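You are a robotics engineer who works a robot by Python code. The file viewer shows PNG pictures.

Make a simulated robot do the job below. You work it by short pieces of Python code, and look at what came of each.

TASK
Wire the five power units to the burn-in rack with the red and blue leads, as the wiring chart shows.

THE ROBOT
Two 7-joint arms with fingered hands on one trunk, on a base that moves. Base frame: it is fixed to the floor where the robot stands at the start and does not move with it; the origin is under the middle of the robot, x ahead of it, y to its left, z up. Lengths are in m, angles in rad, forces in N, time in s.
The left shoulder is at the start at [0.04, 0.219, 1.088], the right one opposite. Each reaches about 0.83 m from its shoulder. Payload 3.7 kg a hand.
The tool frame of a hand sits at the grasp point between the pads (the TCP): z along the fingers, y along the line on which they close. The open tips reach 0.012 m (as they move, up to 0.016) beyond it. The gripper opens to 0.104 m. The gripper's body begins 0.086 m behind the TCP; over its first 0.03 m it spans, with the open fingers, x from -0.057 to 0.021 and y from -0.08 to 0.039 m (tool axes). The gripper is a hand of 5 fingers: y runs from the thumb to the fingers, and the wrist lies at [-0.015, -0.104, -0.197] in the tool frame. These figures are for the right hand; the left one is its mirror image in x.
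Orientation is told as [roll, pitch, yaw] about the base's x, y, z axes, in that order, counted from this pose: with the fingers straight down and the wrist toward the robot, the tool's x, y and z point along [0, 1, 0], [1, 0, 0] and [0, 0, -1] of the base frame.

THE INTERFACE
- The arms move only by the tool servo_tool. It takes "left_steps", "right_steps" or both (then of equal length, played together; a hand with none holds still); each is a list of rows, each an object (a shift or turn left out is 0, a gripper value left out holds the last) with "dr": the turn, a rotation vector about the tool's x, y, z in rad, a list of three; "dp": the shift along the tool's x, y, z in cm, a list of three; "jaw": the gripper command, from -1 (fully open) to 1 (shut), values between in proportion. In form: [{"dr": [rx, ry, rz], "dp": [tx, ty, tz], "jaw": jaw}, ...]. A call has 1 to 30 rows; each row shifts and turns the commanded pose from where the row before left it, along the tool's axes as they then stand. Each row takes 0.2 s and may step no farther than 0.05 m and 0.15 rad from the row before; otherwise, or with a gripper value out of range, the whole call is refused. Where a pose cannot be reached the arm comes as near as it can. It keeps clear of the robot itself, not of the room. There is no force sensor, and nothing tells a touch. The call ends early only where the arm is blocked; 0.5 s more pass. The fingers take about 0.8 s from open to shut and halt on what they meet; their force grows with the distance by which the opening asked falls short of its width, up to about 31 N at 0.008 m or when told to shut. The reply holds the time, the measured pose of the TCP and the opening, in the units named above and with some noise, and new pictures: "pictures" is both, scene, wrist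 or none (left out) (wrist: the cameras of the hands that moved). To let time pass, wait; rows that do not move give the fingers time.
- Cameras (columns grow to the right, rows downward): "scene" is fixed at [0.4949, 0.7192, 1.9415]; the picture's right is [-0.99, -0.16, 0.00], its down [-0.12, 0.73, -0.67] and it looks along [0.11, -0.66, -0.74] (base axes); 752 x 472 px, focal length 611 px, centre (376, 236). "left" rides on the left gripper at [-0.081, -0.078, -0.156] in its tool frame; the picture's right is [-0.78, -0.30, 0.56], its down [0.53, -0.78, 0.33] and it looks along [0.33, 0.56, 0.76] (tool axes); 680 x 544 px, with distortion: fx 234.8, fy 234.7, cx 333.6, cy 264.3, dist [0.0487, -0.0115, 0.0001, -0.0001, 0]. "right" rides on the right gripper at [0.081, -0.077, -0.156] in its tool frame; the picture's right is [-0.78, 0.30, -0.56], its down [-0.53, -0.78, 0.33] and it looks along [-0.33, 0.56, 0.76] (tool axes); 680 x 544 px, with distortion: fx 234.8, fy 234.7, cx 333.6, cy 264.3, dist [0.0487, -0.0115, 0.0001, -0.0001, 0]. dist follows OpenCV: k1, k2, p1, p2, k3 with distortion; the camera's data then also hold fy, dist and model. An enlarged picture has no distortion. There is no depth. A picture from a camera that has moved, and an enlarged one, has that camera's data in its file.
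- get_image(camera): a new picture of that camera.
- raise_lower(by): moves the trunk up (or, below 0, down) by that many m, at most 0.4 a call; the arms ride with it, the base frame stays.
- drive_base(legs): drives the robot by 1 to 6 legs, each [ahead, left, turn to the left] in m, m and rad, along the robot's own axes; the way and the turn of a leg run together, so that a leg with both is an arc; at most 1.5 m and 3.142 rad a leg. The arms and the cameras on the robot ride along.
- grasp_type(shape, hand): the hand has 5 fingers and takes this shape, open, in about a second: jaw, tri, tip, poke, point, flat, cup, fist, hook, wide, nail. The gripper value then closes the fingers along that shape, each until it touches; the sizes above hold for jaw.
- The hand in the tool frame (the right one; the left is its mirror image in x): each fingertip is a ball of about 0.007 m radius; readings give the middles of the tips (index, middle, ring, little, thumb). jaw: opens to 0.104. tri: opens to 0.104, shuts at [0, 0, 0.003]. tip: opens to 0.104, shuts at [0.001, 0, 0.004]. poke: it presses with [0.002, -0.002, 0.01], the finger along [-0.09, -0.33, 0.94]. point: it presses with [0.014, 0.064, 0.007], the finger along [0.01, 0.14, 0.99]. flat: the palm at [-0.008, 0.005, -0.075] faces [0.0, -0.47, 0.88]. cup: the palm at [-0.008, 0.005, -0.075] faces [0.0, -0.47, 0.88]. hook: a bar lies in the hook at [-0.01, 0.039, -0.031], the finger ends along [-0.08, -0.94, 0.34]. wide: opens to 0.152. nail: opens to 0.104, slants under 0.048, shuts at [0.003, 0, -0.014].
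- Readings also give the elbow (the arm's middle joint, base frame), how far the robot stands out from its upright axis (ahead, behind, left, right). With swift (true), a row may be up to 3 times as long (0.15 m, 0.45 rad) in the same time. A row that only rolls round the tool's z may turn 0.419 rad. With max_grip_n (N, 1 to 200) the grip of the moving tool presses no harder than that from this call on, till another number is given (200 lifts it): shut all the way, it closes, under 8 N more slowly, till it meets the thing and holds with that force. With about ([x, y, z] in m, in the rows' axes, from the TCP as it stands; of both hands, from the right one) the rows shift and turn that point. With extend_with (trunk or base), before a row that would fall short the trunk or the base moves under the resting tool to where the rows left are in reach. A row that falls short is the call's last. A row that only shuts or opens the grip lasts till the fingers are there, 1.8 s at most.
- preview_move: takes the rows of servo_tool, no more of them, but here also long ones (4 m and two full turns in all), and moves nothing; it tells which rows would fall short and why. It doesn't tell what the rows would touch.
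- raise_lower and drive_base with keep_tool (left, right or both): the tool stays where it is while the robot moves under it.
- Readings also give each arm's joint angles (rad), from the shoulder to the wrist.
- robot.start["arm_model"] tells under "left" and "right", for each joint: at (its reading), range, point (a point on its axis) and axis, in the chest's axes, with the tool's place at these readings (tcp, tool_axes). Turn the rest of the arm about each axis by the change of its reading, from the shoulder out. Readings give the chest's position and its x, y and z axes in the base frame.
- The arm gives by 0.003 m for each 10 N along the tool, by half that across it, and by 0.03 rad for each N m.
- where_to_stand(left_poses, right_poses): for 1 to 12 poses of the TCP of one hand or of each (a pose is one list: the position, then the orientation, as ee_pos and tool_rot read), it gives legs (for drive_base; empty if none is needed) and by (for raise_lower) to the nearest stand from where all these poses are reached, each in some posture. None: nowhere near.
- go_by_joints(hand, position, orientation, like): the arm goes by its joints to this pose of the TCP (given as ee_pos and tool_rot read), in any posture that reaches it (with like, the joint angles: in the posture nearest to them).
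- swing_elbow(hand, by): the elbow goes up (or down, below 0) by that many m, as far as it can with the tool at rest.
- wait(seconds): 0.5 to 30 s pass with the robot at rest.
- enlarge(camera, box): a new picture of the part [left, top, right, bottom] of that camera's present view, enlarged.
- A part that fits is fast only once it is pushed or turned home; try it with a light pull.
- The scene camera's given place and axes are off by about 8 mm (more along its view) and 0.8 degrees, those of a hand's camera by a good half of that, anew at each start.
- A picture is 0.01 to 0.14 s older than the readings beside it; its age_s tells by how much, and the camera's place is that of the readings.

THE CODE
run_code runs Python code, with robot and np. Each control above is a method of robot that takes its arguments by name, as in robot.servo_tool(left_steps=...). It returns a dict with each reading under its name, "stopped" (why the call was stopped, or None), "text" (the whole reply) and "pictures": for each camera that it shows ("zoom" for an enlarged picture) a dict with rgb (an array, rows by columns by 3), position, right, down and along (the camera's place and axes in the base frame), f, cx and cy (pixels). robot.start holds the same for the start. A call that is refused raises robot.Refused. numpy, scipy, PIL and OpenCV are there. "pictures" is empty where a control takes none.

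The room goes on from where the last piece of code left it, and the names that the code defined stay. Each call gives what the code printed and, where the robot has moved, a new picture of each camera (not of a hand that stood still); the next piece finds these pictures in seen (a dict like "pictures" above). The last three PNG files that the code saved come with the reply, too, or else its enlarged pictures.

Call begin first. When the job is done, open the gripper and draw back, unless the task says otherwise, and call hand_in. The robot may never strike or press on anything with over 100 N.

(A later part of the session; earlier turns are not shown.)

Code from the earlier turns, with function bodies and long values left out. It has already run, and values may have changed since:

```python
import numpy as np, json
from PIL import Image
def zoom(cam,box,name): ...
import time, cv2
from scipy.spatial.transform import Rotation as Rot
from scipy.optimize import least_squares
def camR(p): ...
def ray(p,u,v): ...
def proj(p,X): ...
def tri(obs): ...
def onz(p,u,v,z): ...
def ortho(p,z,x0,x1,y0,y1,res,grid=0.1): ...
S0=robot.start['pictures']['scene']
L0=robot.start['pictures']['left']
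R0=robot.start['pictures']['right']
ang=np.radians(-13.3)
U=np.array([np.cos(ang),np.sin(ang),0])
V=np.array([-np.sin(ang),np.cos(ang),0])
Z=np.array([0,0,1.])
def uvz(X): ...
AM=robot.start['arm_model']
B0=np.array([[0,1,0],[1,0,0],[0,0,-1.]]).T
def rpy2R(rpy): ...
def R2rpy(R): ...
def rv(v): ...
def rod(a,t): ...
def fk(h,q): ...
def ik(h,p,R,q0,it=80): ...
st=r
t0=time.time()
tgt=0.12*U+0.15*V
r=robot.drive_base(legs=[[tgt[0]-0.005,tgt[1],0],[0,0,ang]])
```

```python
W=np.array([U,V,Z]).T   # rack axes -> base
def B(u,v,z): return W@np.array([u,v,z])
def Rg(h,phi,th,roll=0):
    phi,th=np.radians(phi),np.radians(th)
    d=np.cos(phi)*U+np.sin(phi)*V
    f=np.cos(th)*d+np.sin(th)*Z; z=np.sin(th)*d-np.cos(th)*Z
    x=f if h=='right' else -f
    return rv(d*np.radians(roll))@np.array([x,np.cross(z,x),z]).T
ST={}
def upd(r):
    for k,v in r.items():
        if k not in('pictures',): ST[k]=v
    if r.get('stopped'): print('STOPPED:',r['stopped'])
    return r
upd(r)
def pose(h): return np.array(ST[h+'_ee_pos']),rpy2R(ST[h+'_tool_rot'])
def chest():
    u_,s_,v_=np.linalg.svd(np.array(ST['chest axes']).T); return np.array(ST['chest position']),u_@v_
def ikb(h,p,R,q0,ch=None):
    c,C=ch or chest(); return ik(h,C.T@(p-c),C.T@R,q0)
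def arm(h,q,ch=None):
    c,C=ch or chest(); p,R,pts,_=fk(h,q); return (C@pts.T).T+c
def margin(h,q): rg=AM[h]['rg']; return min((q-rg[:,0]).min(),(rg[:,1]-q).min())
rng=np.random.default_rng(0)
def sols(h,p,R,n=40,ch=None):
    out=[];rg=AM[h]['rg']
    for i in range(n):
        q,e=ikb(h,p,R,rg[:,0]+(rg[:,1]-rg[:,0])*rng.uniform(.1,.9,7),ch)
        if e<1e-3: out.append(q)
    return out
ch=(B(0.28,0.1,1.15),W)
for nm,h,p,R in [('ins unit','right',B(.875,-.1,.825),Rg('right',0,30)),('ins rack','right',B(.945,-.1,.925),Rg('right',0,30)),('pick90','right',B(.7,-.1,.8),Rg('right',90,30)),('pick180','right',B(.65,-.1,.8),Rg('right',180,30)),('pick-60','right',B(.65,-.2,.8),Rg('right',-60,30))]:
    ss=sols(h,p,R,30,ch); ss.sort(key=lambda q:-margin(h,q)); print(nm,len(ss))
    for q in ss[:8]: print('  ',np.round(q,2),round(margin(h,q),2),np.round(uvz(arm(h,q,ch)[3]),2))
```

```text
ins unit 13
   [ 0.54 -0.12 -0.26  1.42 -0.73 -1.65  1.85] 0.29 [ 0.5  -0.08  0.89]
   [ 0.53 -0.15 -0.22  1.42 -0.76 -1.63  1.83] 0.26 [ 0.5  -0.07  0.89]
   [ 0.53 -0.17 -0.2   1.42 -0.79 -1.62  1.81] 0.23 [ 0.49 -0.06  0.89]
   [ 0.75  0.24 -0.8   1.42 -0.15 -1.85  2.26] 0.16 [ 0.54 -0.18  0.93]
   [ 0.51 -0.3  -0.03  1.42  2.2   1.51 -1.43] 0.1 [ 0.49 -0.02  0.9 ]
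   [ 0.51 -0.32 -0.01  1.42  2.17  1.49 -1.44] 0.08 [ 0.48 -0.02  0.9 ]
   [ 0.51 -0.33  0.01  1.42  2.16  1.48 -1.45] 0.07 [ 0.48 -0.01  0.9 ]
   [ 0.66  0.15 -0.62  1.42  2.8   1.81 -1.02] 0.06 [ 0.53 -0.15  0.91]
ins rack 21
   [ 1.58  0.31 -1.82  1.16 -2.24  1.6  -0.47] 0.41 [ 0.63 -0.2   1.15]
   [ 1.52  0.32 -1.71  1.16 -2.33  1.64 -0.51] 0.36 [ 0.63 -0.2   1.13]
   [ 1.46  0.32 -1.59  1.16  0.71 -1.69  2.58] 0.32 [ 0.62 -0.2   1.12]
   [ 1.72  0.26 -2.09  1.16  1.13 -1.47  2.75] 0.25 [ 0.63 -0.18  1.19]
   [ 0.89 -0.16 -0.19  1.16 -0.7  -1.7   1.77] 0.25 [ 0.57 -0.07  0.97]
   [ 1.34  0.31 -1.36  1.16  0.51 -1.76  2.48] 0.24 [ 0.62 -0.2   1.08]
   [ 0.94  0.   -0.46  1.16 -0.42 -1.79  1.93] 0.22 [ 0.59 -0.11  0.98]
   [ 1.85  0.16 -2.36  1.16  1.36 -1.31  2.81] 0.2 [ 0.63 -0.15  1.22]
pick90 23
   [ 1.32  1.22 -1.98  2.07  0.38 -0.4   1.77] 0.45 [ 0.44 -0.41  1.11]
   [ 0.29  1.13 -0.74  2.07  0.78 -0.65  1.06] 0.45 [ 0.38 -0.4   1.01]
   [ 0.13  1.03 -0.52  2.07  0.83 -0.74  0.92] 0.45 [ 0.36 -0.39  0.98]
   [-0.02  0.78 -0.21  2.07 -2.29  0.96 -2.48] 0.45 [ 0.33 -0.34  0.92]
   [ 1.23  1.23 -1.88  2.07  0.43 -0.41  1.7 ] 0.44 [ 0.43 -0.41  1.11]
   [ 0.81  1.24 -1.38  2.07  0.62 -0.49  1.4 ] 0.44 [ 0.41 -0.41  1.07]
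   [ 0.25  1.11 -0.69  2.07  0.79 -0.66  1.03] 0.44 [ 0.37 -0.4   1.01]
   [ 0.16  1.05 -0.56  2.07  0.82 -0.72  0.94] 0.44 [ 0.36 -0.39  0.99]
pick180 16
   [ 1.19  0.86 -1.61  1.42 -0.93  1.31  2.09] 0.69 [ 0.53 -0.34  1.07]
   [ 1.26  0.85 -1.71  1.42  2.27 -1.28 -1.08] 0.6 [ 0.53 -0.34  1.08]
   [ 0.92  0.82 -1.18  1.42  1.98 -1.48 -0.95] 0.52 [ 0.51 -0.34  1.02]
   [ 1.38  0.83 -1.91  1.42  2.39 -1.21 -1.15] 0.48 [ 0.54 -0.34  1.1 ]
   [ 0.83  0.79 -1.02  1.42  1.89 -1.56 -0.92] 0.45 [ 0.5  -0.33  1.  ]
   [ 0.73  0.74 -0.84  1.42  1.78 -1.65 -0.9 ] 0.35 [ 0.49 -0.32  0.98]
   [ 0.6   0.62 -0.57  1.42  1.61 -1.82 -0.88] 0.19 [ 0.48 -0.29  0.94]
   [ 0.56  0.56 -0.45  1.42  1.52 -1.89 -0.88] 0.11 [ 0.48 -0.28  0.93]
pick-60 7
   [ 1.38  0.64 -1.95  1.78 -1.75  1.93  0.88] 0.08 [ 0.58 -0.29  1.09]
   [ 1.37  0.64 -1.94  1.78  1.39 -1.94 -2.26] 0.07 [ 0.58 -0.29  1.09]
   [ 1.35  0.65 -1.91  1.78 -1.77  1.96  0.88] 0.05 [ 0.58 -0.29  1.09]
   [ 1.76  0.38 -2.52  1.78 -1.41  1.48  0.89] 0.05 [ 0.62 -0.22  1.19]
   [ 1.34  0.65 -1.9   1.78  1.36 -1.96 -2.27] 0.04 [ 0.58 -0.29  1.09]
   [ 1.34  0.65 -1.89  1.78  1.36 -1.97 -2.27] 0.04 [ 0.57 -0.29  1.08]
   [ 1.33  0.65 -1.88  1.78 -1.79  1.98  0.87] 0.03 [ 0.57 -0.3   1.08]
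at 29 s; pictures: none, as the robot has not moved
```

```python
QN=np.array([0.5,0.8,-0.9,1.9,0.75,-0.8,1.2])
def goj(h,p,R,like=None):
    q,e=ikb(h,p,R,QN if like is None else like)
    r=upd(robot.go_by_joints(hand=h,position=[float(x) for x in p],orientation=[float(x) for x in R2rpy(R)],like=[float(x) for x in q]))
    print(h,'q',np.round(q,2),'e %.4f'%e,'->',ST[h+'_joint angles'],'pos',uvz(pose(h)[0]),'elbow',uvz(np.array(ST[h+'_elbow'])))
    return r
upd(robot.raise_lower(by=0.08))
upd(robot.grasp_type(shape='tip',hand='right')); upd(robot.grasp_type(shape='tip',hand='left'))
goj('right',B(0.55,-0.08,1.08),Rg('right',90,0))
r=goj('left',B(0.55,0.38,1.08),Rg('left',-90,0))
print(r['text'])
```

```text
right q [ 1.25  0.96 -0.75  2.21  1.14 -1.82  0.98] e 0.0000 -> [1.239, 0.941, -0.726, 2.211, 1.134, -1.841, 0.97] pos [ 0.5501 -0.0799  1.0816] elbow [ 0.3479 -0.3193  1.1182]
left q [ 1.25  0.96 -0.75  2.22  1.14 -1.82  0.98] e 0.0000 -> [1.237, 0.962, -0.737, 2.213, 1.136, -1.819, 0.976] pos [0.5504 0.38   1.0789] elbow [0.3431 0.6192 1.1199]
time_s: 42.2
left_ee_pos: [0.6231, 0.2432, 1.0789]
left_tool_rot: [-0.005, 0.0, -0.228]
left_finger_gap: 0.0957
left_shape: tip
left_fingertips: [[-0.0015, 0.0567, 0.0032], [0.0093, -0.0038, -0.0472], [0.0254, -0.0072, -0.0551], [0.0358, -0.0081, -0.061], [0.0003, -0.0599, 0.0009]]
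left_joint angles: [1.237, 0.962, -0.737, 2.213, 1.136, -1.819, 0.976]
left_elbow: [0.4764, 0.5237, 1.1199]
right_ee_pos: [0.5174, -0.2024, 1.0805]
right_tool_rot: [0.0, 0.002, -0.228]
right_finger_gap: 0.1039
right_shape: tip
right_fingertips: [[-0.0001, 0.0577, 0.0017], [-0.009, -0.003, -0.0467], [-0.0249, -0.0076, -0.0554], [-0.036, -0.0076, -0.0625], [-0.0006, -0.0596, 0.0027]]
right_joint angles: [1.241, 0.951, -0.74, 2.215, 1.134, -1.827, 0.976]
right_elbow: [0.2602, -0.3941, 1.1191]
trunk travel left (down, up): [-0.405, 0.066]
robot x, y, heading: [0.1452, 0.1221, -0.231]
stands out: [0.502, 0.339, 0.548, 0.546]
chest position: [0.1476, 0.1188, 1.1686]
chest axes: [[0.9734, -0.2289, -0.0017], [0.2289, 0.9734, 0.0], [0.0017, -0.0004, 1.0]]
at 43 s; pictures: scene, right, left
```

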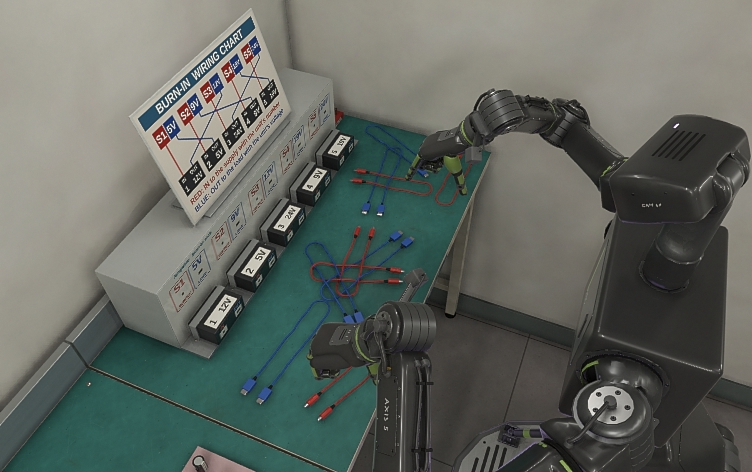

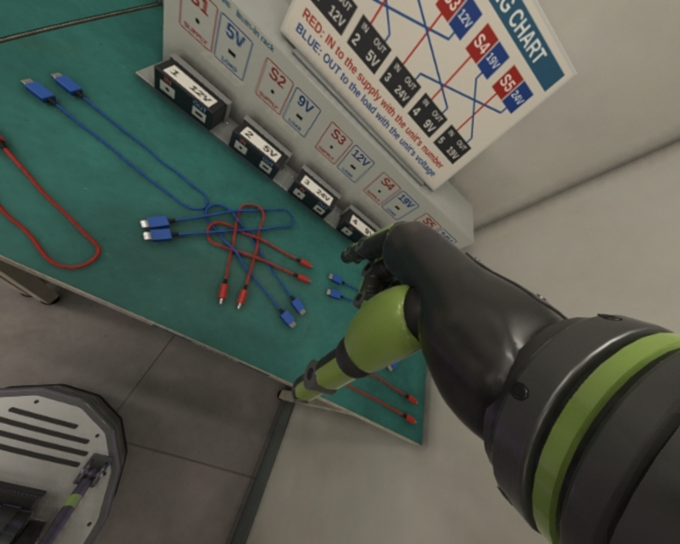

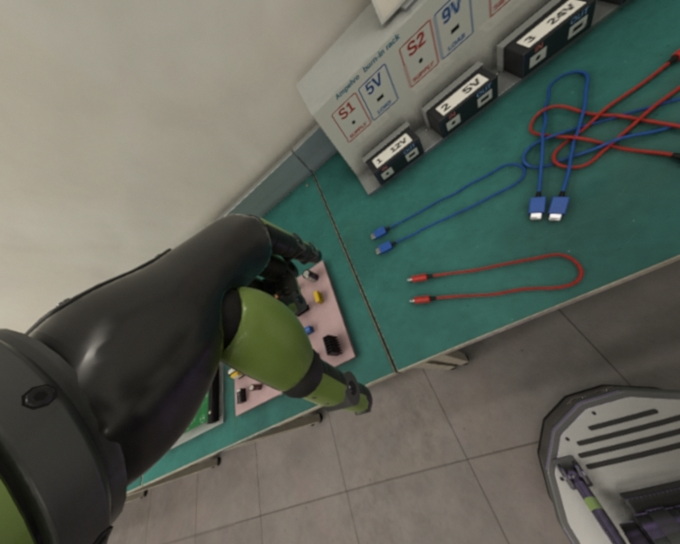

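```python
def rows_for(p0,R0,p1,R1,step=0.03,rstep=0.12,n=None):
    w=Rot.from_matrix(R0.T@R1).as_rotvec()
    n=n or max(1,int(np.ceil(max(np.linalg.norm(p1-p0)/step,np.linalg.norm(w)/rstep))))
    out=[];R=R0
    for i in range(n):
        out.append({'dp':[float(x) for x in 100*R.T@(p1-p0)/n],'dr':[float(x) for x in w/n]}); R=R@rv(w/n)
    return out
def servo(h,rows,**kw):
    for i in range(0,len(rows),30):
        r=upd(robot.servo_tool(**{h+'_steps':rows[i:i+30]},pictures='none',**kw))
        if r.get('stopped'): break
    return r
def err(h,p,R):
    p0,R0=pose(h); return p-p0,Rot.from_matrix(R@R0.T).as_rotvec()
def info(h): 
    q=np.array(ST[h+'_joint angles'])
    print(h,'uvz',uvz(pose(h)[0]),'q',np.round(q,2),'m %.2f'%margin(h,q),'elb',np.round(uvz(np.array(ST[h+'_elbow'])),2),'gap',ST[h+'_finger_gap'])
def mv(h,p=None,R=None,step=0.03,rstep=0.12,fix=0,quiet=True):
    p0,R0=pose(h); p=p0 if p is None else np.array(p); R=R0 if R is None else R
    r=servo(h,rows_for(p0,R0,p,R,step,rstep))
    for k in range(fix):
        e,w=err(h,p,R)
        if r.get('stopped') or (np.linalg.norm(e)<0.001 and np.linalg.norm(w)<0.006): break
        r=servo(h,rows_for(*pose(h),p,R,step,rstep))
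    e,w=err(h,p,R)
    if not quiet or np.linalg.norm(e)>0.004 or np.linalg.norm(w)>0.025: print('err',uvz(e),w); info(h)
    return r
def rel(h,d,step=0.03,**kw):
    p0,R0=pose(h); return servo(h,rows_for(p0,R0,p0+W@np.array(d,float),R0,step),**kw)
def basepos():
    x,y,a=ST['robot x, y, heading']; return uvz(np.array([x,y,0]))[:2],a-ang
def drive_to(u,v,da=0,**kw):
    x,y,a=ST['robot x, y, heading']; d=B(u,v,0)-np.array([x,y,0]); c,s=np.cos(a),np.sin(a)
    legs=[[float(c*d[0]+s*d[1]),float(-s*d[0]+c*d[1]),0.0]]
    if abs(ang+da-a)>0.03: legs.append([0,0,float(ang+da-a)])
    r=upd(robot.drive_base(legs=legs,**kw)); print('base',basepos()); return r
print(uvz(onz(seen['left'],462,362,0)),uvz(onz(seen['right'],286,395,0)))
r=drive_to(0.26,0.10); print(r['text'])
```

```text
[0.5506 0.4345 0.    ] [ 0.5579 -0.5464  0.    ]
base (array([0.2582, 0.0944]), np.float64(-0.0008712094847541652))
time_s: 46.6
left_ee_pos: [0.7535, 0.1584, 1.0799]
left_tool_rot: [-0.005, 0.0, -0.228]
left_finger_gap: 0.0957
left_shape: tip
left_fingertips: [[-0.0015, 0.0567, 0.0032], [0.0093, -0.0038, -0.0472], [0.0254, -0.0072, -0.0551], [0.0358, -0.0081, -0.061], [0.0003, -0.0599, 0.0009]]
left_joint angles: [1.237, 0.963, -0.737, 2.213, 1.138, -1.82, 0.976]
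left_elbow: [0.6037, 0.4419, 1.121]
right_ee_pos: [0.6465, -0.2883, 1.0799]
right_tool_rot: [0.0, 0.002, -0.228]
right_finger_gap: 0.1039
right_shape: tip
right_fingertips: [[-0.0001, 0.0577, 0.0017], [-0.009, -0.003, -0.0467], [-0.0249, -0.0076, -0.0554], [-0.036, -0.0076, -0.0625], [-0.0006, -0.0596, 0.0027]]
right_joint angles: [1.241, 0.951, -0.74, 2.215, 1.136, -1.827, 0.976]
right_elbow: [0.391, -0.4743, 1.1193]
trunk travel left (down, up): [-0.406, 0.065]
robot x, y, heading: [0.273, 0.0325, -0.233]
stands out: [0.503, 0.339, 0.548, 0.546]
chest position: [0.278, 0.0325, 1.1685]
chest axes: [[0.9733, -0.2294, -0.0022], [0.2294, 0.9733, 0.0002], [0.0021, -0.0007, 1.0]]
at 47 s; pictures: scene, right, left
```

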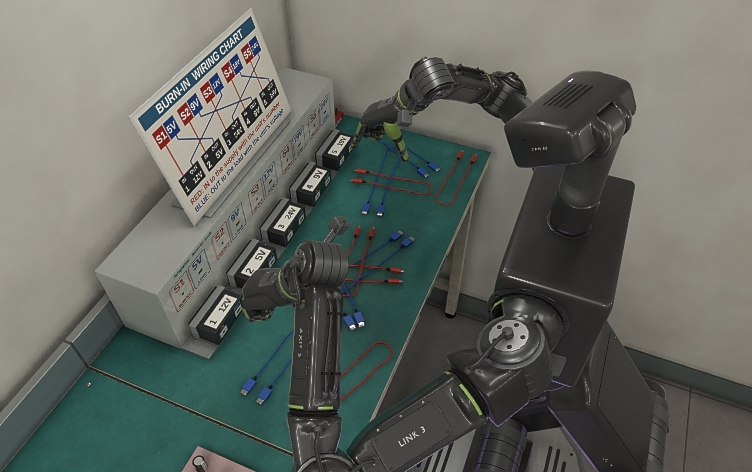

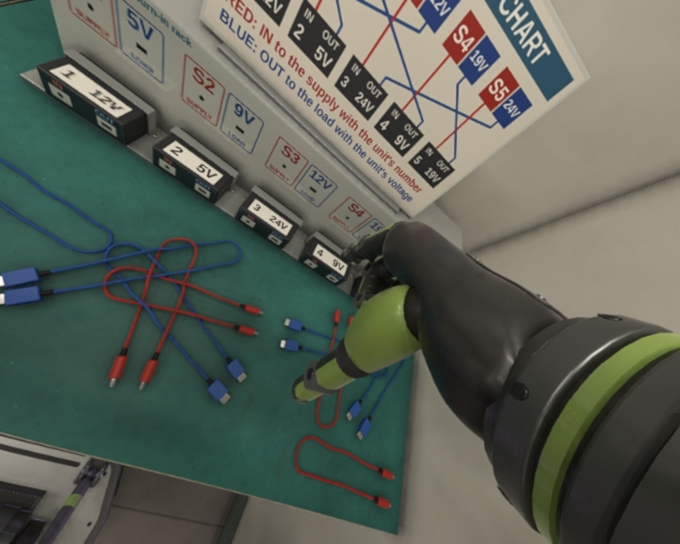

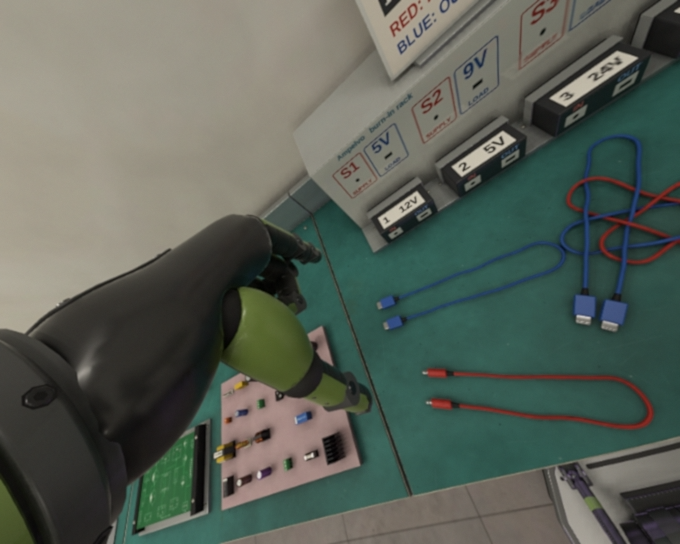

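```python
for n,a,b in [('S2',(202,98),(437,117)),('9V',(241,124),(477,84)),('S3',(285,169),(545,32)),('IN2',(172,172),(474,183)),('OUT2',(202,190),(509,158)),('IN3',(251,222),(575,115)),('OUT3',(271,238),(626,84))]:
    X,e=tri([(seen['right'],*a),(seen['left'],*b)]); print(n,uvz(X),e)
def Ry(h,yaw,pitch,roll=0):
    # yaw 0: wrist toward the robot; pitch>0: fingers forward
    return rv(Z*np.radians(yaw))@rv(-V*np.radians(pitch))@rv(U*np.radians(roll))@Rg(h,90 if h=='right' else -90,0)
mv('right',B(0.80,-0.17,1.02),Ry('right',0,45),quiet=False)
mv('left',B(0.80,0.30,1.02),Ry('left',0,45),quiet=False)
```

```text
S2 [0.9642 0.1202 0.9263] [0.0018, 0.0018]
9V [0.9635 0.0588 0.9321] [0.0015, 0.0015]
S3 [ 0.9602 -0.0318  0.9251] [0.0026, 0.0026]
IN2 [0.8944 0.1153 0.8136] [0.0018, 0.0018]
OUT2 [0.8883 0.0608 0.8279] [0.0016, 0.0016]
IN3 [ 0.8908 -0.0341  0.8243] [0.0007, 0.0007]
OUT3 [ 0.8753 -0.08    0.8411] [0.0012, 0.0012]
err [ 0.0003  0.0002 -0.0005] [ 0.0013 -0.0007 -0.0007]
right uvz [ 0.7997 -0.1702  1.0205] q [ 0.59  1.14 -0.76  2.24 -0.09 -0.95  1.31] m 0.27 elb [ 0.39 -0.4   1.06] gap 0.1039
err [0.0005 0.0008 0.0023] [-0.0022  0.0001  0.0018]
left uvz [0.7995 0.2992 1.0177] q [ 0.72  0.95 -0.91  2.26 -0.15 -1.16  1.26] m 0.25 elb [0.44 0.57 1.03] gap 0.0957
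at 54 s; pictures: scene, right, left
```

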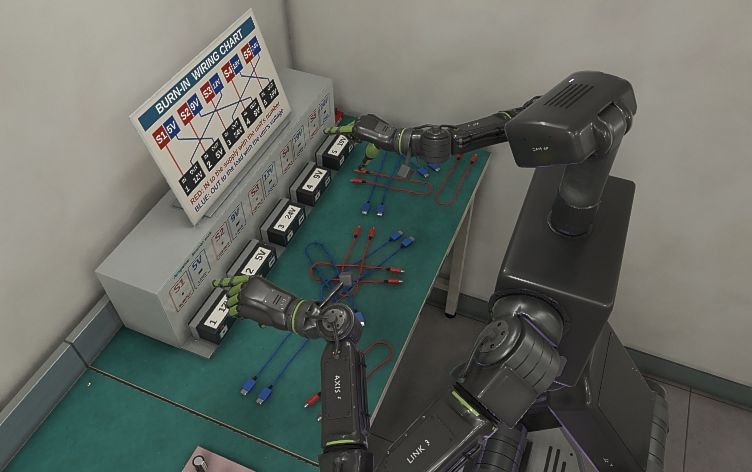

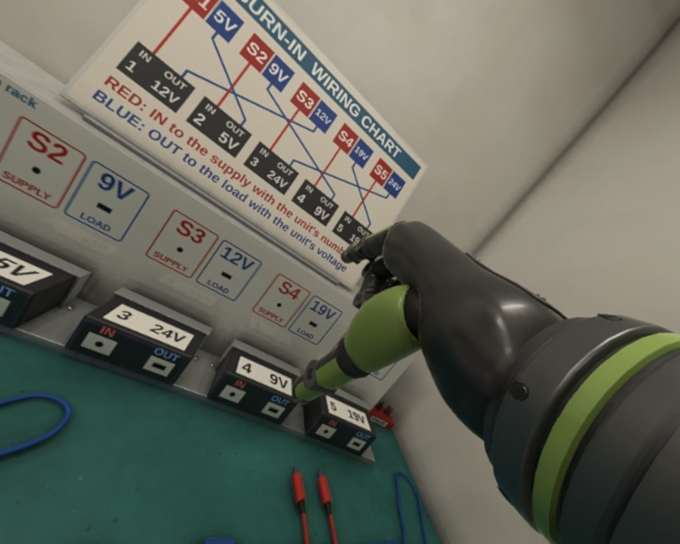

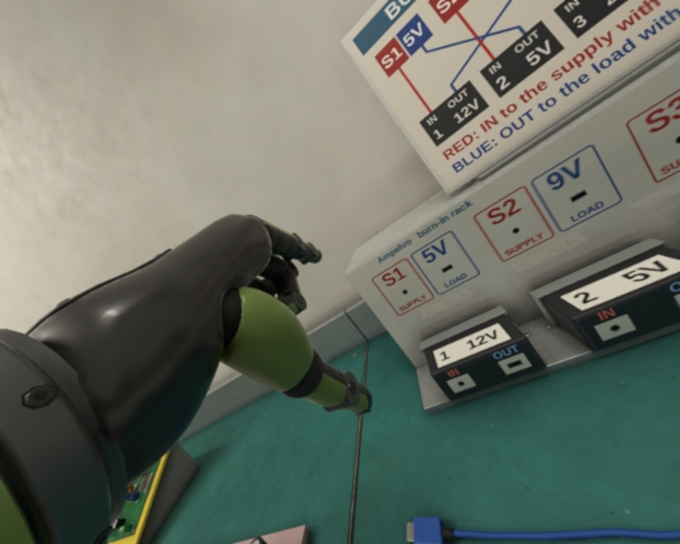

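```python
CAL={c:np.zeros(6) for c in ['left','right','scene']}
def corr(p,cam,cal=None):
    d=CAL[cam] if cal is None else cal
    raw=p.get('raw',p); R=camR(raw); q=dict(raw); q['raw']=raw; q['cam']=cam
    q['position']=raw['position']+R@d[:3]; R2=R@rv(d[3:]); q['right'],q['down'],q['along']=R2.T
    return q
FULL={}
def full(cam):
    FULL[cam]=corr(robot.get_image(camera=cam)['pictures'][cam],cam); return FULL[cam]
def look(cam,X,zf=6,fresh=False):
    p=full(cam) if fresh else FULL[cam]
    H,Wd=p['rgb'].shape[:2]; c=proj(p,X)[0]; w,h=Wd/zf/2,H/zf/2
    c=np.clip(c,[w,h],[Wd-w,H-h])
    z=robot.enlarge(camera=cam,box=[int(round(x)) for x in (c[0]-w,c[1]-h,c[0]+w,c[1]+h)])['pictures']['zoom']
    return corr(z,cam)
def rect(p,c,a,b,wa,wb,res):
    # image of the plane through c; columns along a, rows along b
    na,nb=int(round(wa/res)),int(round(wb/res))
    ii,jj=np.meshgrid((np.arange(na)-(na-1)/2)*res,(np.arange(nb)-(nb-1)/2)*res)
    P=c+ii.reshape(-1,1)*a+jj.reshape(-1,1)*b
    uv=proj(p,P).astype(np.float32)
    return cv2.remap(p['rgb'],uv[:,0].reshape(nb,na),uv[:,1].reshape(nb,na),cv2.INTER_LINEAR)
def save(im,n): Image.fromarray(np.ascontiguousarray(im)).save(n)
SOCK={}
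for i in range(5):
    v0=0.274-0.154*i
    SOCK['S%d'%(i+1)]=B(0.962,v0,0.927); SOCK['L%d'%(i+1)]=B(0.962,v0-0.063,0.927)
    SOCK['I%d'%(i+1)]=B(0.891,v0-0.002,0.823); SOCK['O%d'%(i+1)]=B(0.891,v0-0.061,0.823)
ims=[]
for cam,ns in [('right',['S3','L3','I3','O3']),('left',['S1','L1','I1','O1'])]:
    full(cam); row=[]
    for n in ns:
        z=look(cam,SOCK[n]); row.append(rect(z,SOCK[n],-V,-Z,0.075,0.09,0.0003))
    print(z['along'],FULL[cam]['along'],z['f'],z['cx'],z['cy'],z['raw'].keys())
    ims.append(np.hstack(row))
save(np.vstack(ims),'a.png')
```

```text
[ 0.8313 -0.5369 -0.1439] [ 0.8313 -0.5369 -0.144 ] 1433.5 1342.7 -358.1 dict_keys(['position', 'right', 'down', 'along', 'f', 'cx', 'cy', 'age_s', 'rgb'])
[ 0.983   0.1115 -0.1462] [ 0.983   0.1115 -0.1461] 1433.5 -711.9 -304.6 dict_keys(['position', 'right', 'down', 'along', 'f', 'cx', 'cy', 'age_s', 'rgb'])
at 61 s; pictures: a.png
```

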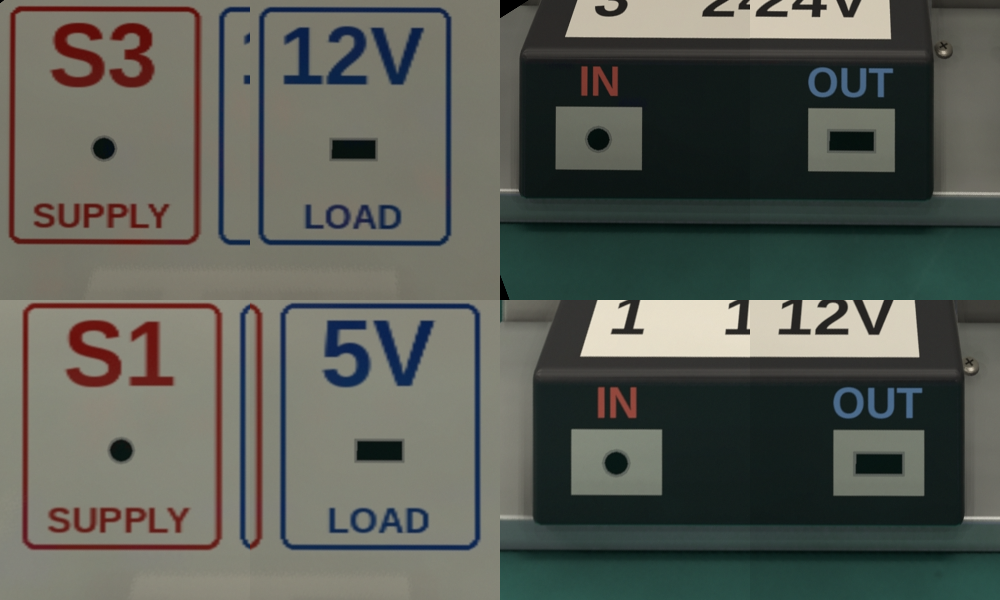

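```python
def find_sock(p,n,win=0.05,res=0.0002,X=None):
    X=SOCK[n] if X is None else X
    im=rect(p,X,-V,-Z,win,win,res); g=cv2.GaussianBlur(im.max(2),(0,0),1.0).astype(float)
    rnd=n[0] in 'SI'; A0=(33.e-6 if rnd else 74e-6)/res**2; best=None
    hi=np.percentile(g,90); lo=np.percentile(g[g>0],0.7) if (g>0).any() else 0
    m=(g<lo+0.4*(hi-lo)).astype(np.uint8); k,lab,stt,cen=cv2.connectedComponentsWithStats(m)
    for i in range(1,k):
        x,y,w,h,a=stt[i]
        if x==0 or y==0 or x+w==g.shape[1] or y+h==g.shape[0]: continue
        if not 0.6<a/A0<1.6: continue
        if rnd and not(0.75<w/h<1.33 and a/(w*h)>0.68): continue
        if not rnd and not(1.7<w/h<2.9 and a/(w*h)>0.75): continue
        d=np.linalg.norm(cen[i]-(g.shape[0]-1)/2)
        if best is None or d<best[0]: best=(d,cen[i])
    if best is None: return None
    c=(best[1]-(g.shape[0]-1)/2)*res; return proj(p,X-V*c[0]-Z*c[1])[0]
def inside(p,X,m):
    if (X-p['position'])@p['along']<0.05: return False
    H,Wd=p['rgb'].shape[:2]; u,v=proj(p,X)[0]; return m<u<Wd-m and m<v<H-m
OBS=[];VIEW=[0]
def collect(cam,zf=4,maxd=0.55,names=None):
    p=full(cam); VIEW[0]+=1; zs=[]; got=[]
    for n in names or SOCK:
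        X=SOCK[n]; d=X-p['position']
        if not inside(p,X,25) or np.linalg.norm(d)>maxd or d@U/np.linalg.norm(d)<0.3 or d@p['along']/np.linalg.norm(d)<0.5: continue
        z=next((z for z in zs if inside(z,X,80)),None)
        if z is None: z=look(cam,X,zf); zs.append(z)
        uv=find_sock(z,n)
        if uv is not None:
            OBS.append((cam,VIEW[0],n,{k:v for k,v in z['raw'].items() if k!='rgb'},uv)); got.append(n)
    print(cam,VIEW[0],len(zs),got)
t0=time.time()
collect('left'); collect('right')
for pos,o in [((0.78,-0.05,1.0),(30,45,0)),((0.78,-0.15,1.02),(-25,35,0)),((0.75,-0.12,1.0),(0,15,25)),((0.78,-0.1,0.98),(0,55,-35)),((0.8,-0.2,1.0),(-50,20,0))]:
    mv('right',B(*pos),Ry('right',*o)); info('right'); collect('right')
print(time.time()-t0)
```

```text
left 1 4 ['S1', 'L1', 'I1', 'O1', 'S2', 'L2', 'I2']
right 2 7 ['S2', 'L2', 'S3', 'L3', 'I3', 'O3', 'S4', 'L4', 'I4', 'O4', 'I5', 'O5']
right uvz [ 0.7815 -0.0489  1.0003] q [ 0.7   1.08 -0.93  2.17  0.08 -0.47  1.11] m 0.35 elb [ 0.42 -0.39  1.05] gap 0.1039
right 3 9 ['S1', 'L1', 'I1', 'O1', 'S2', 'L2', 'I2', 'O2', 'S3', 'I3', 'O3', 'S4', 'L4', 'I4']
right uvz [ 0.7785 -0.1508  1.0178] q [ 0.81  0.76 -0.88  2.26 -0.11 -1.78  1.22] m 0.22 elb [ 0.48 -0.33  1.01] gap 0.1039
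right 4 7 ['S3', 'L3', 'I3', 'O3', 'S4', 'L4', 'I4', 'O4', 'S5', 'L5', 'I5']
right uvz [ 0.7505 -0.1199  1.0019] q [ 0.6   1.15 -0.53  2.18  0.93 -0.93  0.98] m 0.33 elb [ 0.39 -0.41  1.06] gap 0.1039
right 5 10 ['L1', 'O1', 'S2', 'L2', 'I2', 'O2', 'S3', 'L3', 'I3', 'O3']
right uvz [ 0.781  -0.1012  0.9785] q [ 0.66  0.55 -1.18  2.04 -0.9  -1.73  1.03] m 0.28 elb [ 0.48 -0.27  0.96] gap 0.1039
right 6 7 ['L2', 'S3', 'L3', 'I3', 'O3', 'S4', 'L4', 'I4', 'O4', 'S5', 'L5', 'I5', 'O5']
right uvz [ 0.7978 -0.2011  0.9995] q [ 0.67  0.22 -0.31  1.93 -0.52 -1.95  0.74] m 0.06 elb [ 0.51 -0.19  0.94] gap 0.1039
right 7 5 ['L3', 'O3', 'S4', 'L4', 'I4', 'S5', 'L5']
100.18744492530823
at 106 s; pictures: scene, right, 129_zoom.png, 130_zoom.png, 131_zoom.png
```

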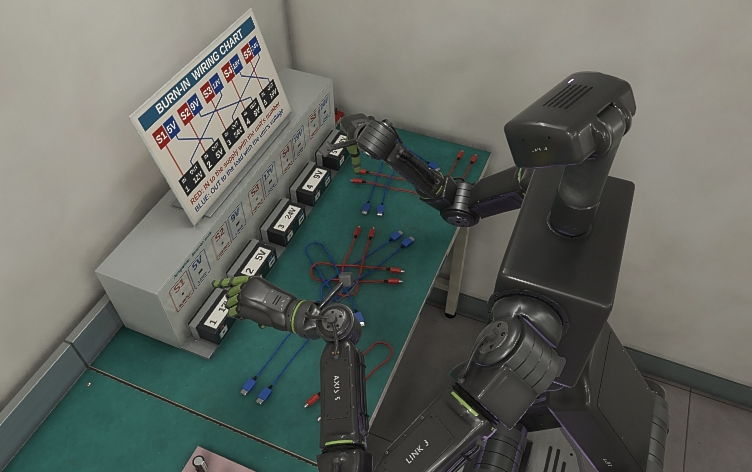

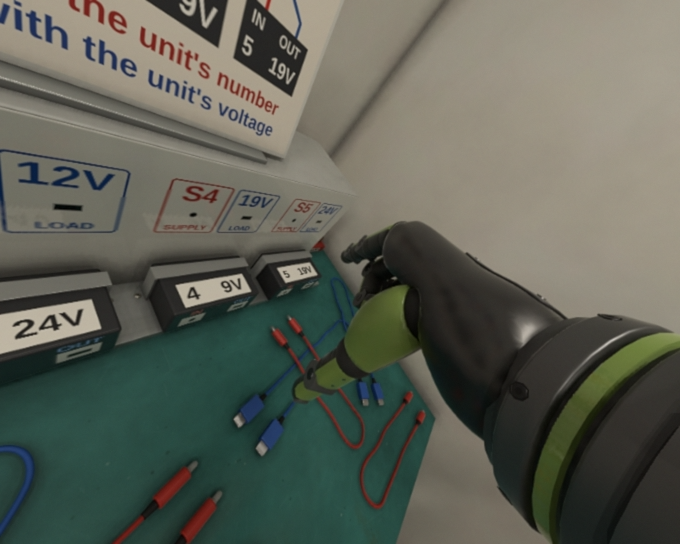

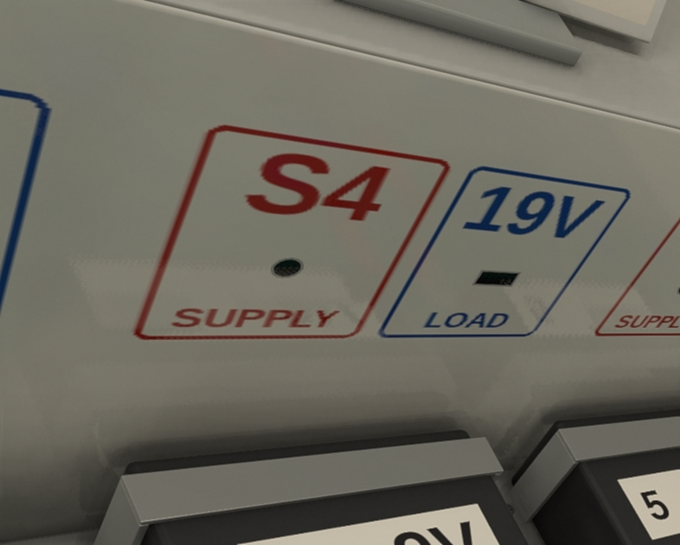

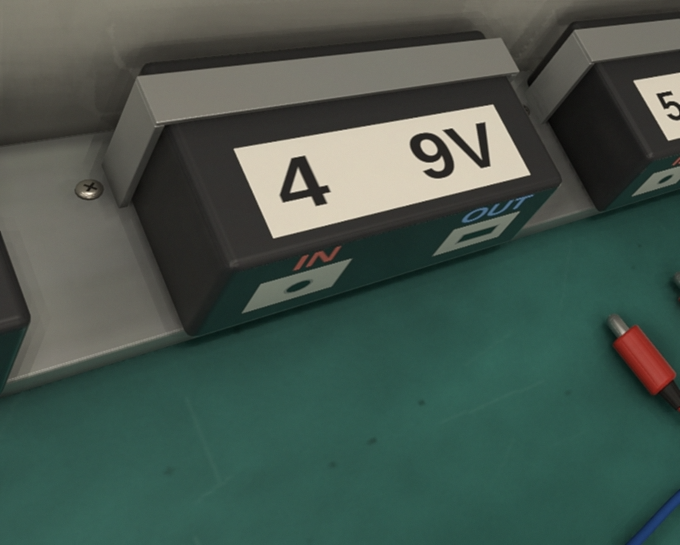

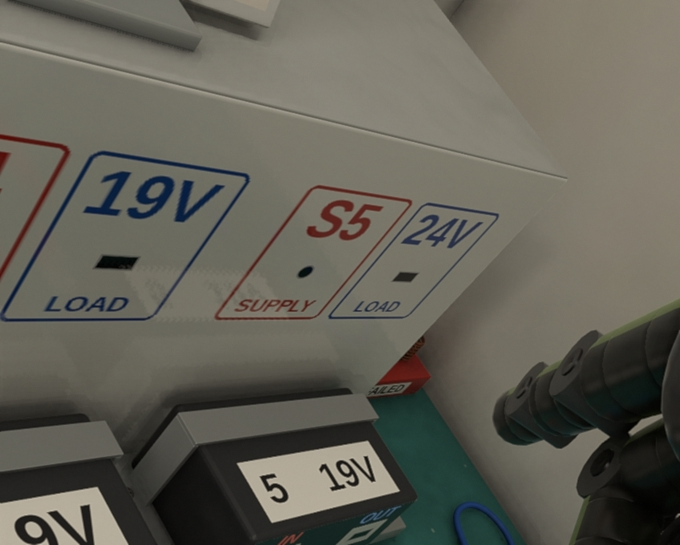

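```python
def nopic(): save(np.zeros((8,8,3),np.uint8),'a.png')
mv('right',B(0.75,-0.25,1.02),Ry('right',0,35))
for pos,o in [((0.78,0.2,1.0),(-30,45,0)),((0.78,0.3,1.02),(25,35,0)),((0.75,0.3,1.0),(0,15,-25)),((0.78,0.2,0.98),(0,55,35)),((0.8,0.1,1.0),(10,40,10)),((0.76,0.42,0.96),(-30,40,0))]:
    mv('left',B(*pos),Ry('left',*o)); info('left'); collect('left')
collect('scene',zf=6,maxd=3)
def ba(obs):
    names=list(SOCK); views=sorted({o[1] for o in obs if o[0]!='scene'}); cams=['left','right','scene']
    Rs=[camR(o[3]) for o in obs]; D=[Rs[i].T@ray(o[3],*o[4])[1] for i,o in enumerate(obs)]
    def res(x,sep=False):
        c=x[:18].reshape(3,6); P=x[18:78].reshape(20,3); e=x[78:].reshape(-1,6); out=[]
        for i,(cam,vw,n,p,uv) in enumerate(obs):
            d=c[cams.index(cam)]+(e[views.index(vw)] if cam!='scene' else 0)
            X=rv(d[3:]).T@(Rs[i].T@(P[names.index(n)]-p['position'])-d[:3])
            r=np.cross(X,D[i]); out.append(r/(0.00015 if cam!='scene' else 0.0003))
        out=np.array(out)
        if sep: return out
        return np.r_[out.ravel(),(e/[.0006,.0006,.0006,.0012,.0012,.0012]).ravel(),(c/np.array([[.005]*3+[.008]*3]*2+[[.012]*3+[.014]*3])).ravel()]
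    x0=np.r_[np.zeros(18),np.ravel([SOCK[n] for n in names]),np.zeros(6*len(views))]
    s=least_squares(res,x0,loss='soft_l1',x_scale=0.001,max_nfev=25)
    return s.x[:18].reshape(3,6),dict(zip(names,s.x[18:78].reshape(20,3))),s.x[78:].reshape(-1,6),res(s.x,True)
c,P,e,rr=ba(OBS)
print(c); print(e.std(0)); print('res',np.percentile(np.linalg.norm(rr,axis=1),[50,90,100]))
for n in P: print(n,uvz(P[n]))
nopic()
```

```text
left uvz [0.7777 0.2012 0.9997] q [ 0.78  0.97 -1.02  2.18  0.02 -0.6   1.14] m 0.33 elb [0.45 0.57 1.04] gap 0.0957
left 8 6 ['L1', 'I1', 'O1', 'S2', 'L2', 'I2', 'O2', 'S3', 'L3', 'I3', 'O3']
left uvz [0.7823 0.2986 1.0199] q [ 0.89  0.63 -0.98  2.21 -0.17 -1.88  1.22] m 0.13 elb [0.52 0.49 1.01] gap 0.0957
left 9 3 ['S1', 'L1', 'I1', 'O1', 'S2']
left uvz [0.7497 0.3019 1.0004] q [ 0.63  1.11 -0.56  2.19  0.89 -0.97  1.01] m 0.32 elb [0.41 0.6  1.06] gap 0.0957
left 10 6 ['S1', 'L1', 'I1', 'O1', 'S2', 'L2', 'I2', 'O2', 'S3', 'I3']
left uvz [0.78   0.1975 0.9821] q [ 0.71  0.25 -1.25  1.87 -0.98 -1.81  0.95] m 0.19 elb [0.51 0.38 0.94] gap 0.0957
left 11 5 ['S1', 'L1', 'I1', 'O1', 'S2', 'L2', 'I2']
left uvz [0.8004 0.1001 0.9978] q [ 0.74 -0.02 -1.02  1.8  -0.69 -1.74  0.91] m 0.26 elb [0.52 0.29 0.95] gap 0.0957
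left 12 7 ['S1', 'L1', 'I1', 'O1', 'S2', 'L2', 'I2', 'O2', 'S3', 'L3', 'I3']
left uvz [0.7612 0.4199 0.9609] q [ 0.13  1.46 -0.47  1.91  0.2   0.13  1.12] m 0.60 elb [0.32 0.63 1.13] gap 0.0957
left 13 4 ['S1', 'L1', 'I1', 'O1', 'S2', 'L2', 'I2', 'O2']
scene 14 10 ['S1', 'L1', 'I1', 'O1', 'S2', 'L2', 'I2', 'O2', 'S3', 'L3', 'I3', 'O3', 'S4', 'L4', 'I4', 'O4', 'S5', 'L5', 'I5', 'O5']
[[ 0.0027  0.0016  0.0096  0.0083  0.0033 -0.0028]
 [ 0.0004  0.0036 -0.0063  0.0103  0.0112  0.0028]
 [ 0.0057  0.0012 -0.0084 -0.0029 -0.0011  0.0037]]
[0.0008 0.0004 0.0009 0.0007 0.0006 0.0009]
res [0.2848 0.6361 3.5082]
S1 [0.9674 0.2734 0.9269]
L1 [0.9666 0.209  0.927 ]
I1 [0.8918 0.272  0.8266]
O1 [0.8912 0.2117 0.8266]
S2 [0.9657 0.1228 0.9272]
L2 [0.965  0.0585 0.9273]
I2 [0.8903 0.1213 0.8268]
O2 [0.8897 0.061  0.8269]
S3 [ 0.9642 -0.0279  0.9274]
L3 [ 0.9636 -0.0923  0.9275]
I3 [ 0.8888 -0.0294  0.827 ]
O3 [ 0.8881 -0.0897  0.8271]
S4 [ 0.9629 -0.1787  0.9275]
L4 [ 0.9623 -0.2431  0.9276]
I4 [ 0.8872 -0.18    0.8272]
O4 [ 0.8868 -0.2404  0.8271]
S5 [ 0.9615 -0.3295  0.9276]
L5 [ 0.961  -0.3941  0.9276]
I5 [ 0.8866 -0.3315  0.8265]
O5 [ 0.8854 -0.3913  0.8272]
at 154 s; pictures: scene, right, left, a.png
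```

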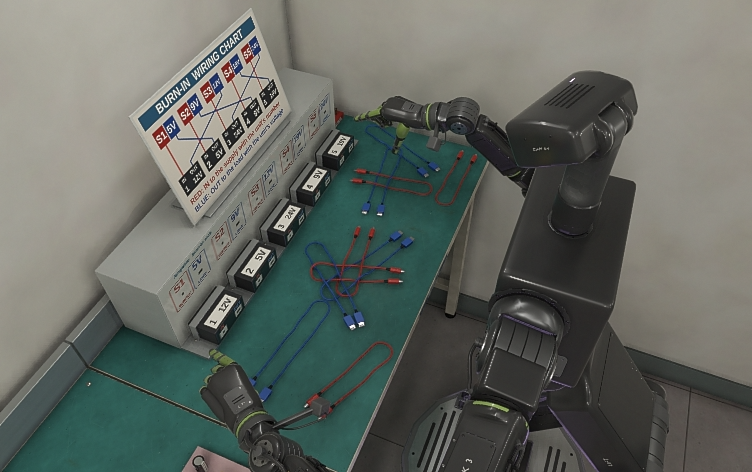

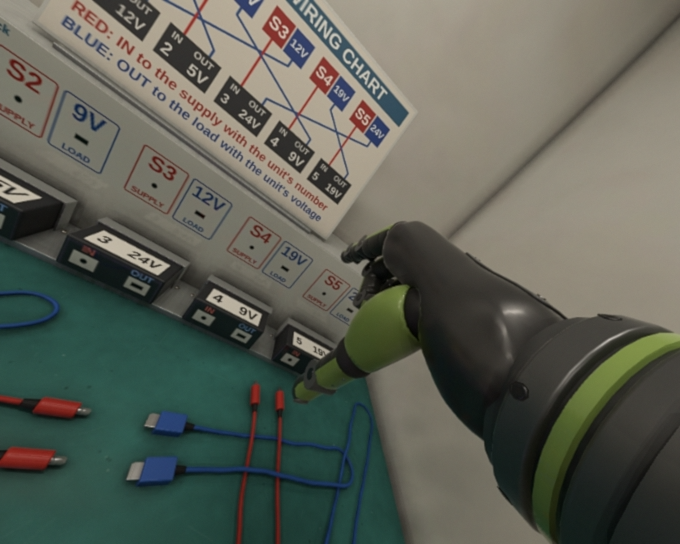

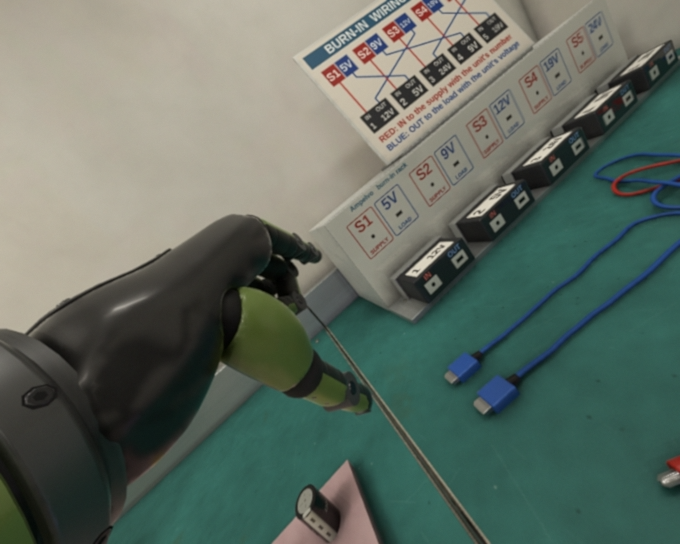

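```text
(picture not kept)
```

```python
def model(x):
    R=rv(Z*x[3]); out={}
    for i in range(5):
        v0=0.15*(2-i)
        for k,o in [('S',(0,.032,0)),('L',(0,-.032,0)),('I',(-.075,.03,-.1)),('O',(-.075,-.03,-.1))]:
            out[k+str(i+1)]=x[:3]+R@(np.array(o)+[0,v0,0])
    return out
def ba2(obs):
    views=sorted({o[1] for o in obs if o[0]!='scene'}); cams=['left','right','scene']
    Rs=[camR(o[3]) for o in obs]; D=[Rs[i].T@ray(o[3],*o[4])[1] for i,o in enumerate(obs)]
    def res(x,sep=False):
        c=x[:18].reshape(3,6); P=model(x[18:22]); e=x[22:].reshape(-1,6); out=[]
        for i,(cam,vw,n,p,uv) in enumerate(obs):
            d=c[cams.index(cam)]+(e[views.index(vw)] if cam!='scene' else 0)
            X=rv(d[3:]).T@(Rs[i].T@(P[n]-p['position'])-d[:3])
            out.append(np.cross(X,D[i])/(0.0001 if cam!='scene' else 0.0002))
        out=np.array(out)
        if sep: return out
        return np.r_[out.ravel(),(e/[.0007,.0007,.0007,.0012,.0012,.0012]).ravel(),(c/np.array([[.006]*3+[.008]*3]*2+[[.012]*3+[.014]*3])).ravel()]
    x0=np.r_[c.ravel(),(P['S3']+P['L3'])/2,ang,np.zeros(6*len(views))]
    s=least_squares(res,x0,loss='soft_l1',x_scale=0.001,max_nfev=25)
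    return s.x[:18].reshape(3,6),s.x[18:22],s.x[22:].reshape(-1,6),res(s.x,True)
c2,xr,e,rr=ba2(OBS)
print(c2,xr,np.degrees(xr[3])); print(e); print('res',np.percentile(np.linalg.norm(rr,axis=1),[50,90,100]))
for i,k in enumerate(['left','right','scene']): CAL[k]=c2[i]
ang=xr[3]; U=np.array([np.cos(ang),np.sin(ang),0]); V=np.array([-np.sin(ang),np.cos(ang),0]); W=np.array([U,V,Z]).T
SOCK=model(xr)
for n in ['S1','L1','I1','O1','S5','O5']: print(n,uvz(SOCK[n]))
full('left');full('right');full('scene')
za=look('left',onz(FULL['left'],480,385,0.8),5); save(za['rgb'],'a.png')
zb=look('right',onz(FULL['right'],50,435,0.8),5); save(zb['rgb'],'b.png')
zc=look('scene',onz(FULL['scene'],257,392,0.8),6); save(zc['rgb'],'c.png')
```

```text
[[ 0.0022 -0.0002  0.0104  0.0088  0.0019 -0.0021]
 [-0.0001  0.0017 -0.005   0.0104  0.0106  0.0038]
 [ 0.0058  0.001  -0.0031 -0.0024 -0.0025  0.0048]] [ 0.9247 -0.2791  0.9296 -0.2414] -13.830387169267691
[[ 0.0001 -0.0003  0.0005  0.0006  0.     -0.0001]
 [ 0.0004 -0.0004 -0.0006 -0.0003  0.0003 -0.0003]
 [-0.0015  0.0007  0.      0.0015 -0.001   0.0017]
 [ 0.     -0.0007 -0.      0.0006  0.     -0.0005]
 [ 0.0002  0.0004  0.0003 -0.0002 -0.0002 -0.0006]
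 [-0.     -0.0006 -0.0001  0.0001  0.0014  0.0001]
 [ 0.0001  0.0005  0.0003 -0.0017 -0.0001  0.0003]
 [ 0.0002  0.0006  0.0001 -0.0013  0.0001 -0.001 ]
 [ 0.0003  0.0003 -0.0003 -0.0002  0.0006  0.0002]
 [ 0.0001 -0.001  -0.001   0.0005 -0.0007 -0.0015]
 [-0.0008 -0.0002 -0.     -0.0001  0.0001  0.0002]
 [ 0.0002  0.0003  0.0001  0.001   0.0001  0.0004]
 [-0.0004 -0.      0.0003 -0.0005 -0.0001  0.0018]]
res [0.4033 0.8476 3.6119]
S1 [0.9646 0.282  0.9296]
L1 [0.9646 0.218  0.9296]
I1 [0.8896 0.28   0.8296]
O1 [0.8896 0.22   0.8296]
S5 [ 0.9646 -0.318   0.9296]
O5 [ 0.8896 -0.38    0.8296]
at 159 s; pictures: a.png, b.png, c.png
```

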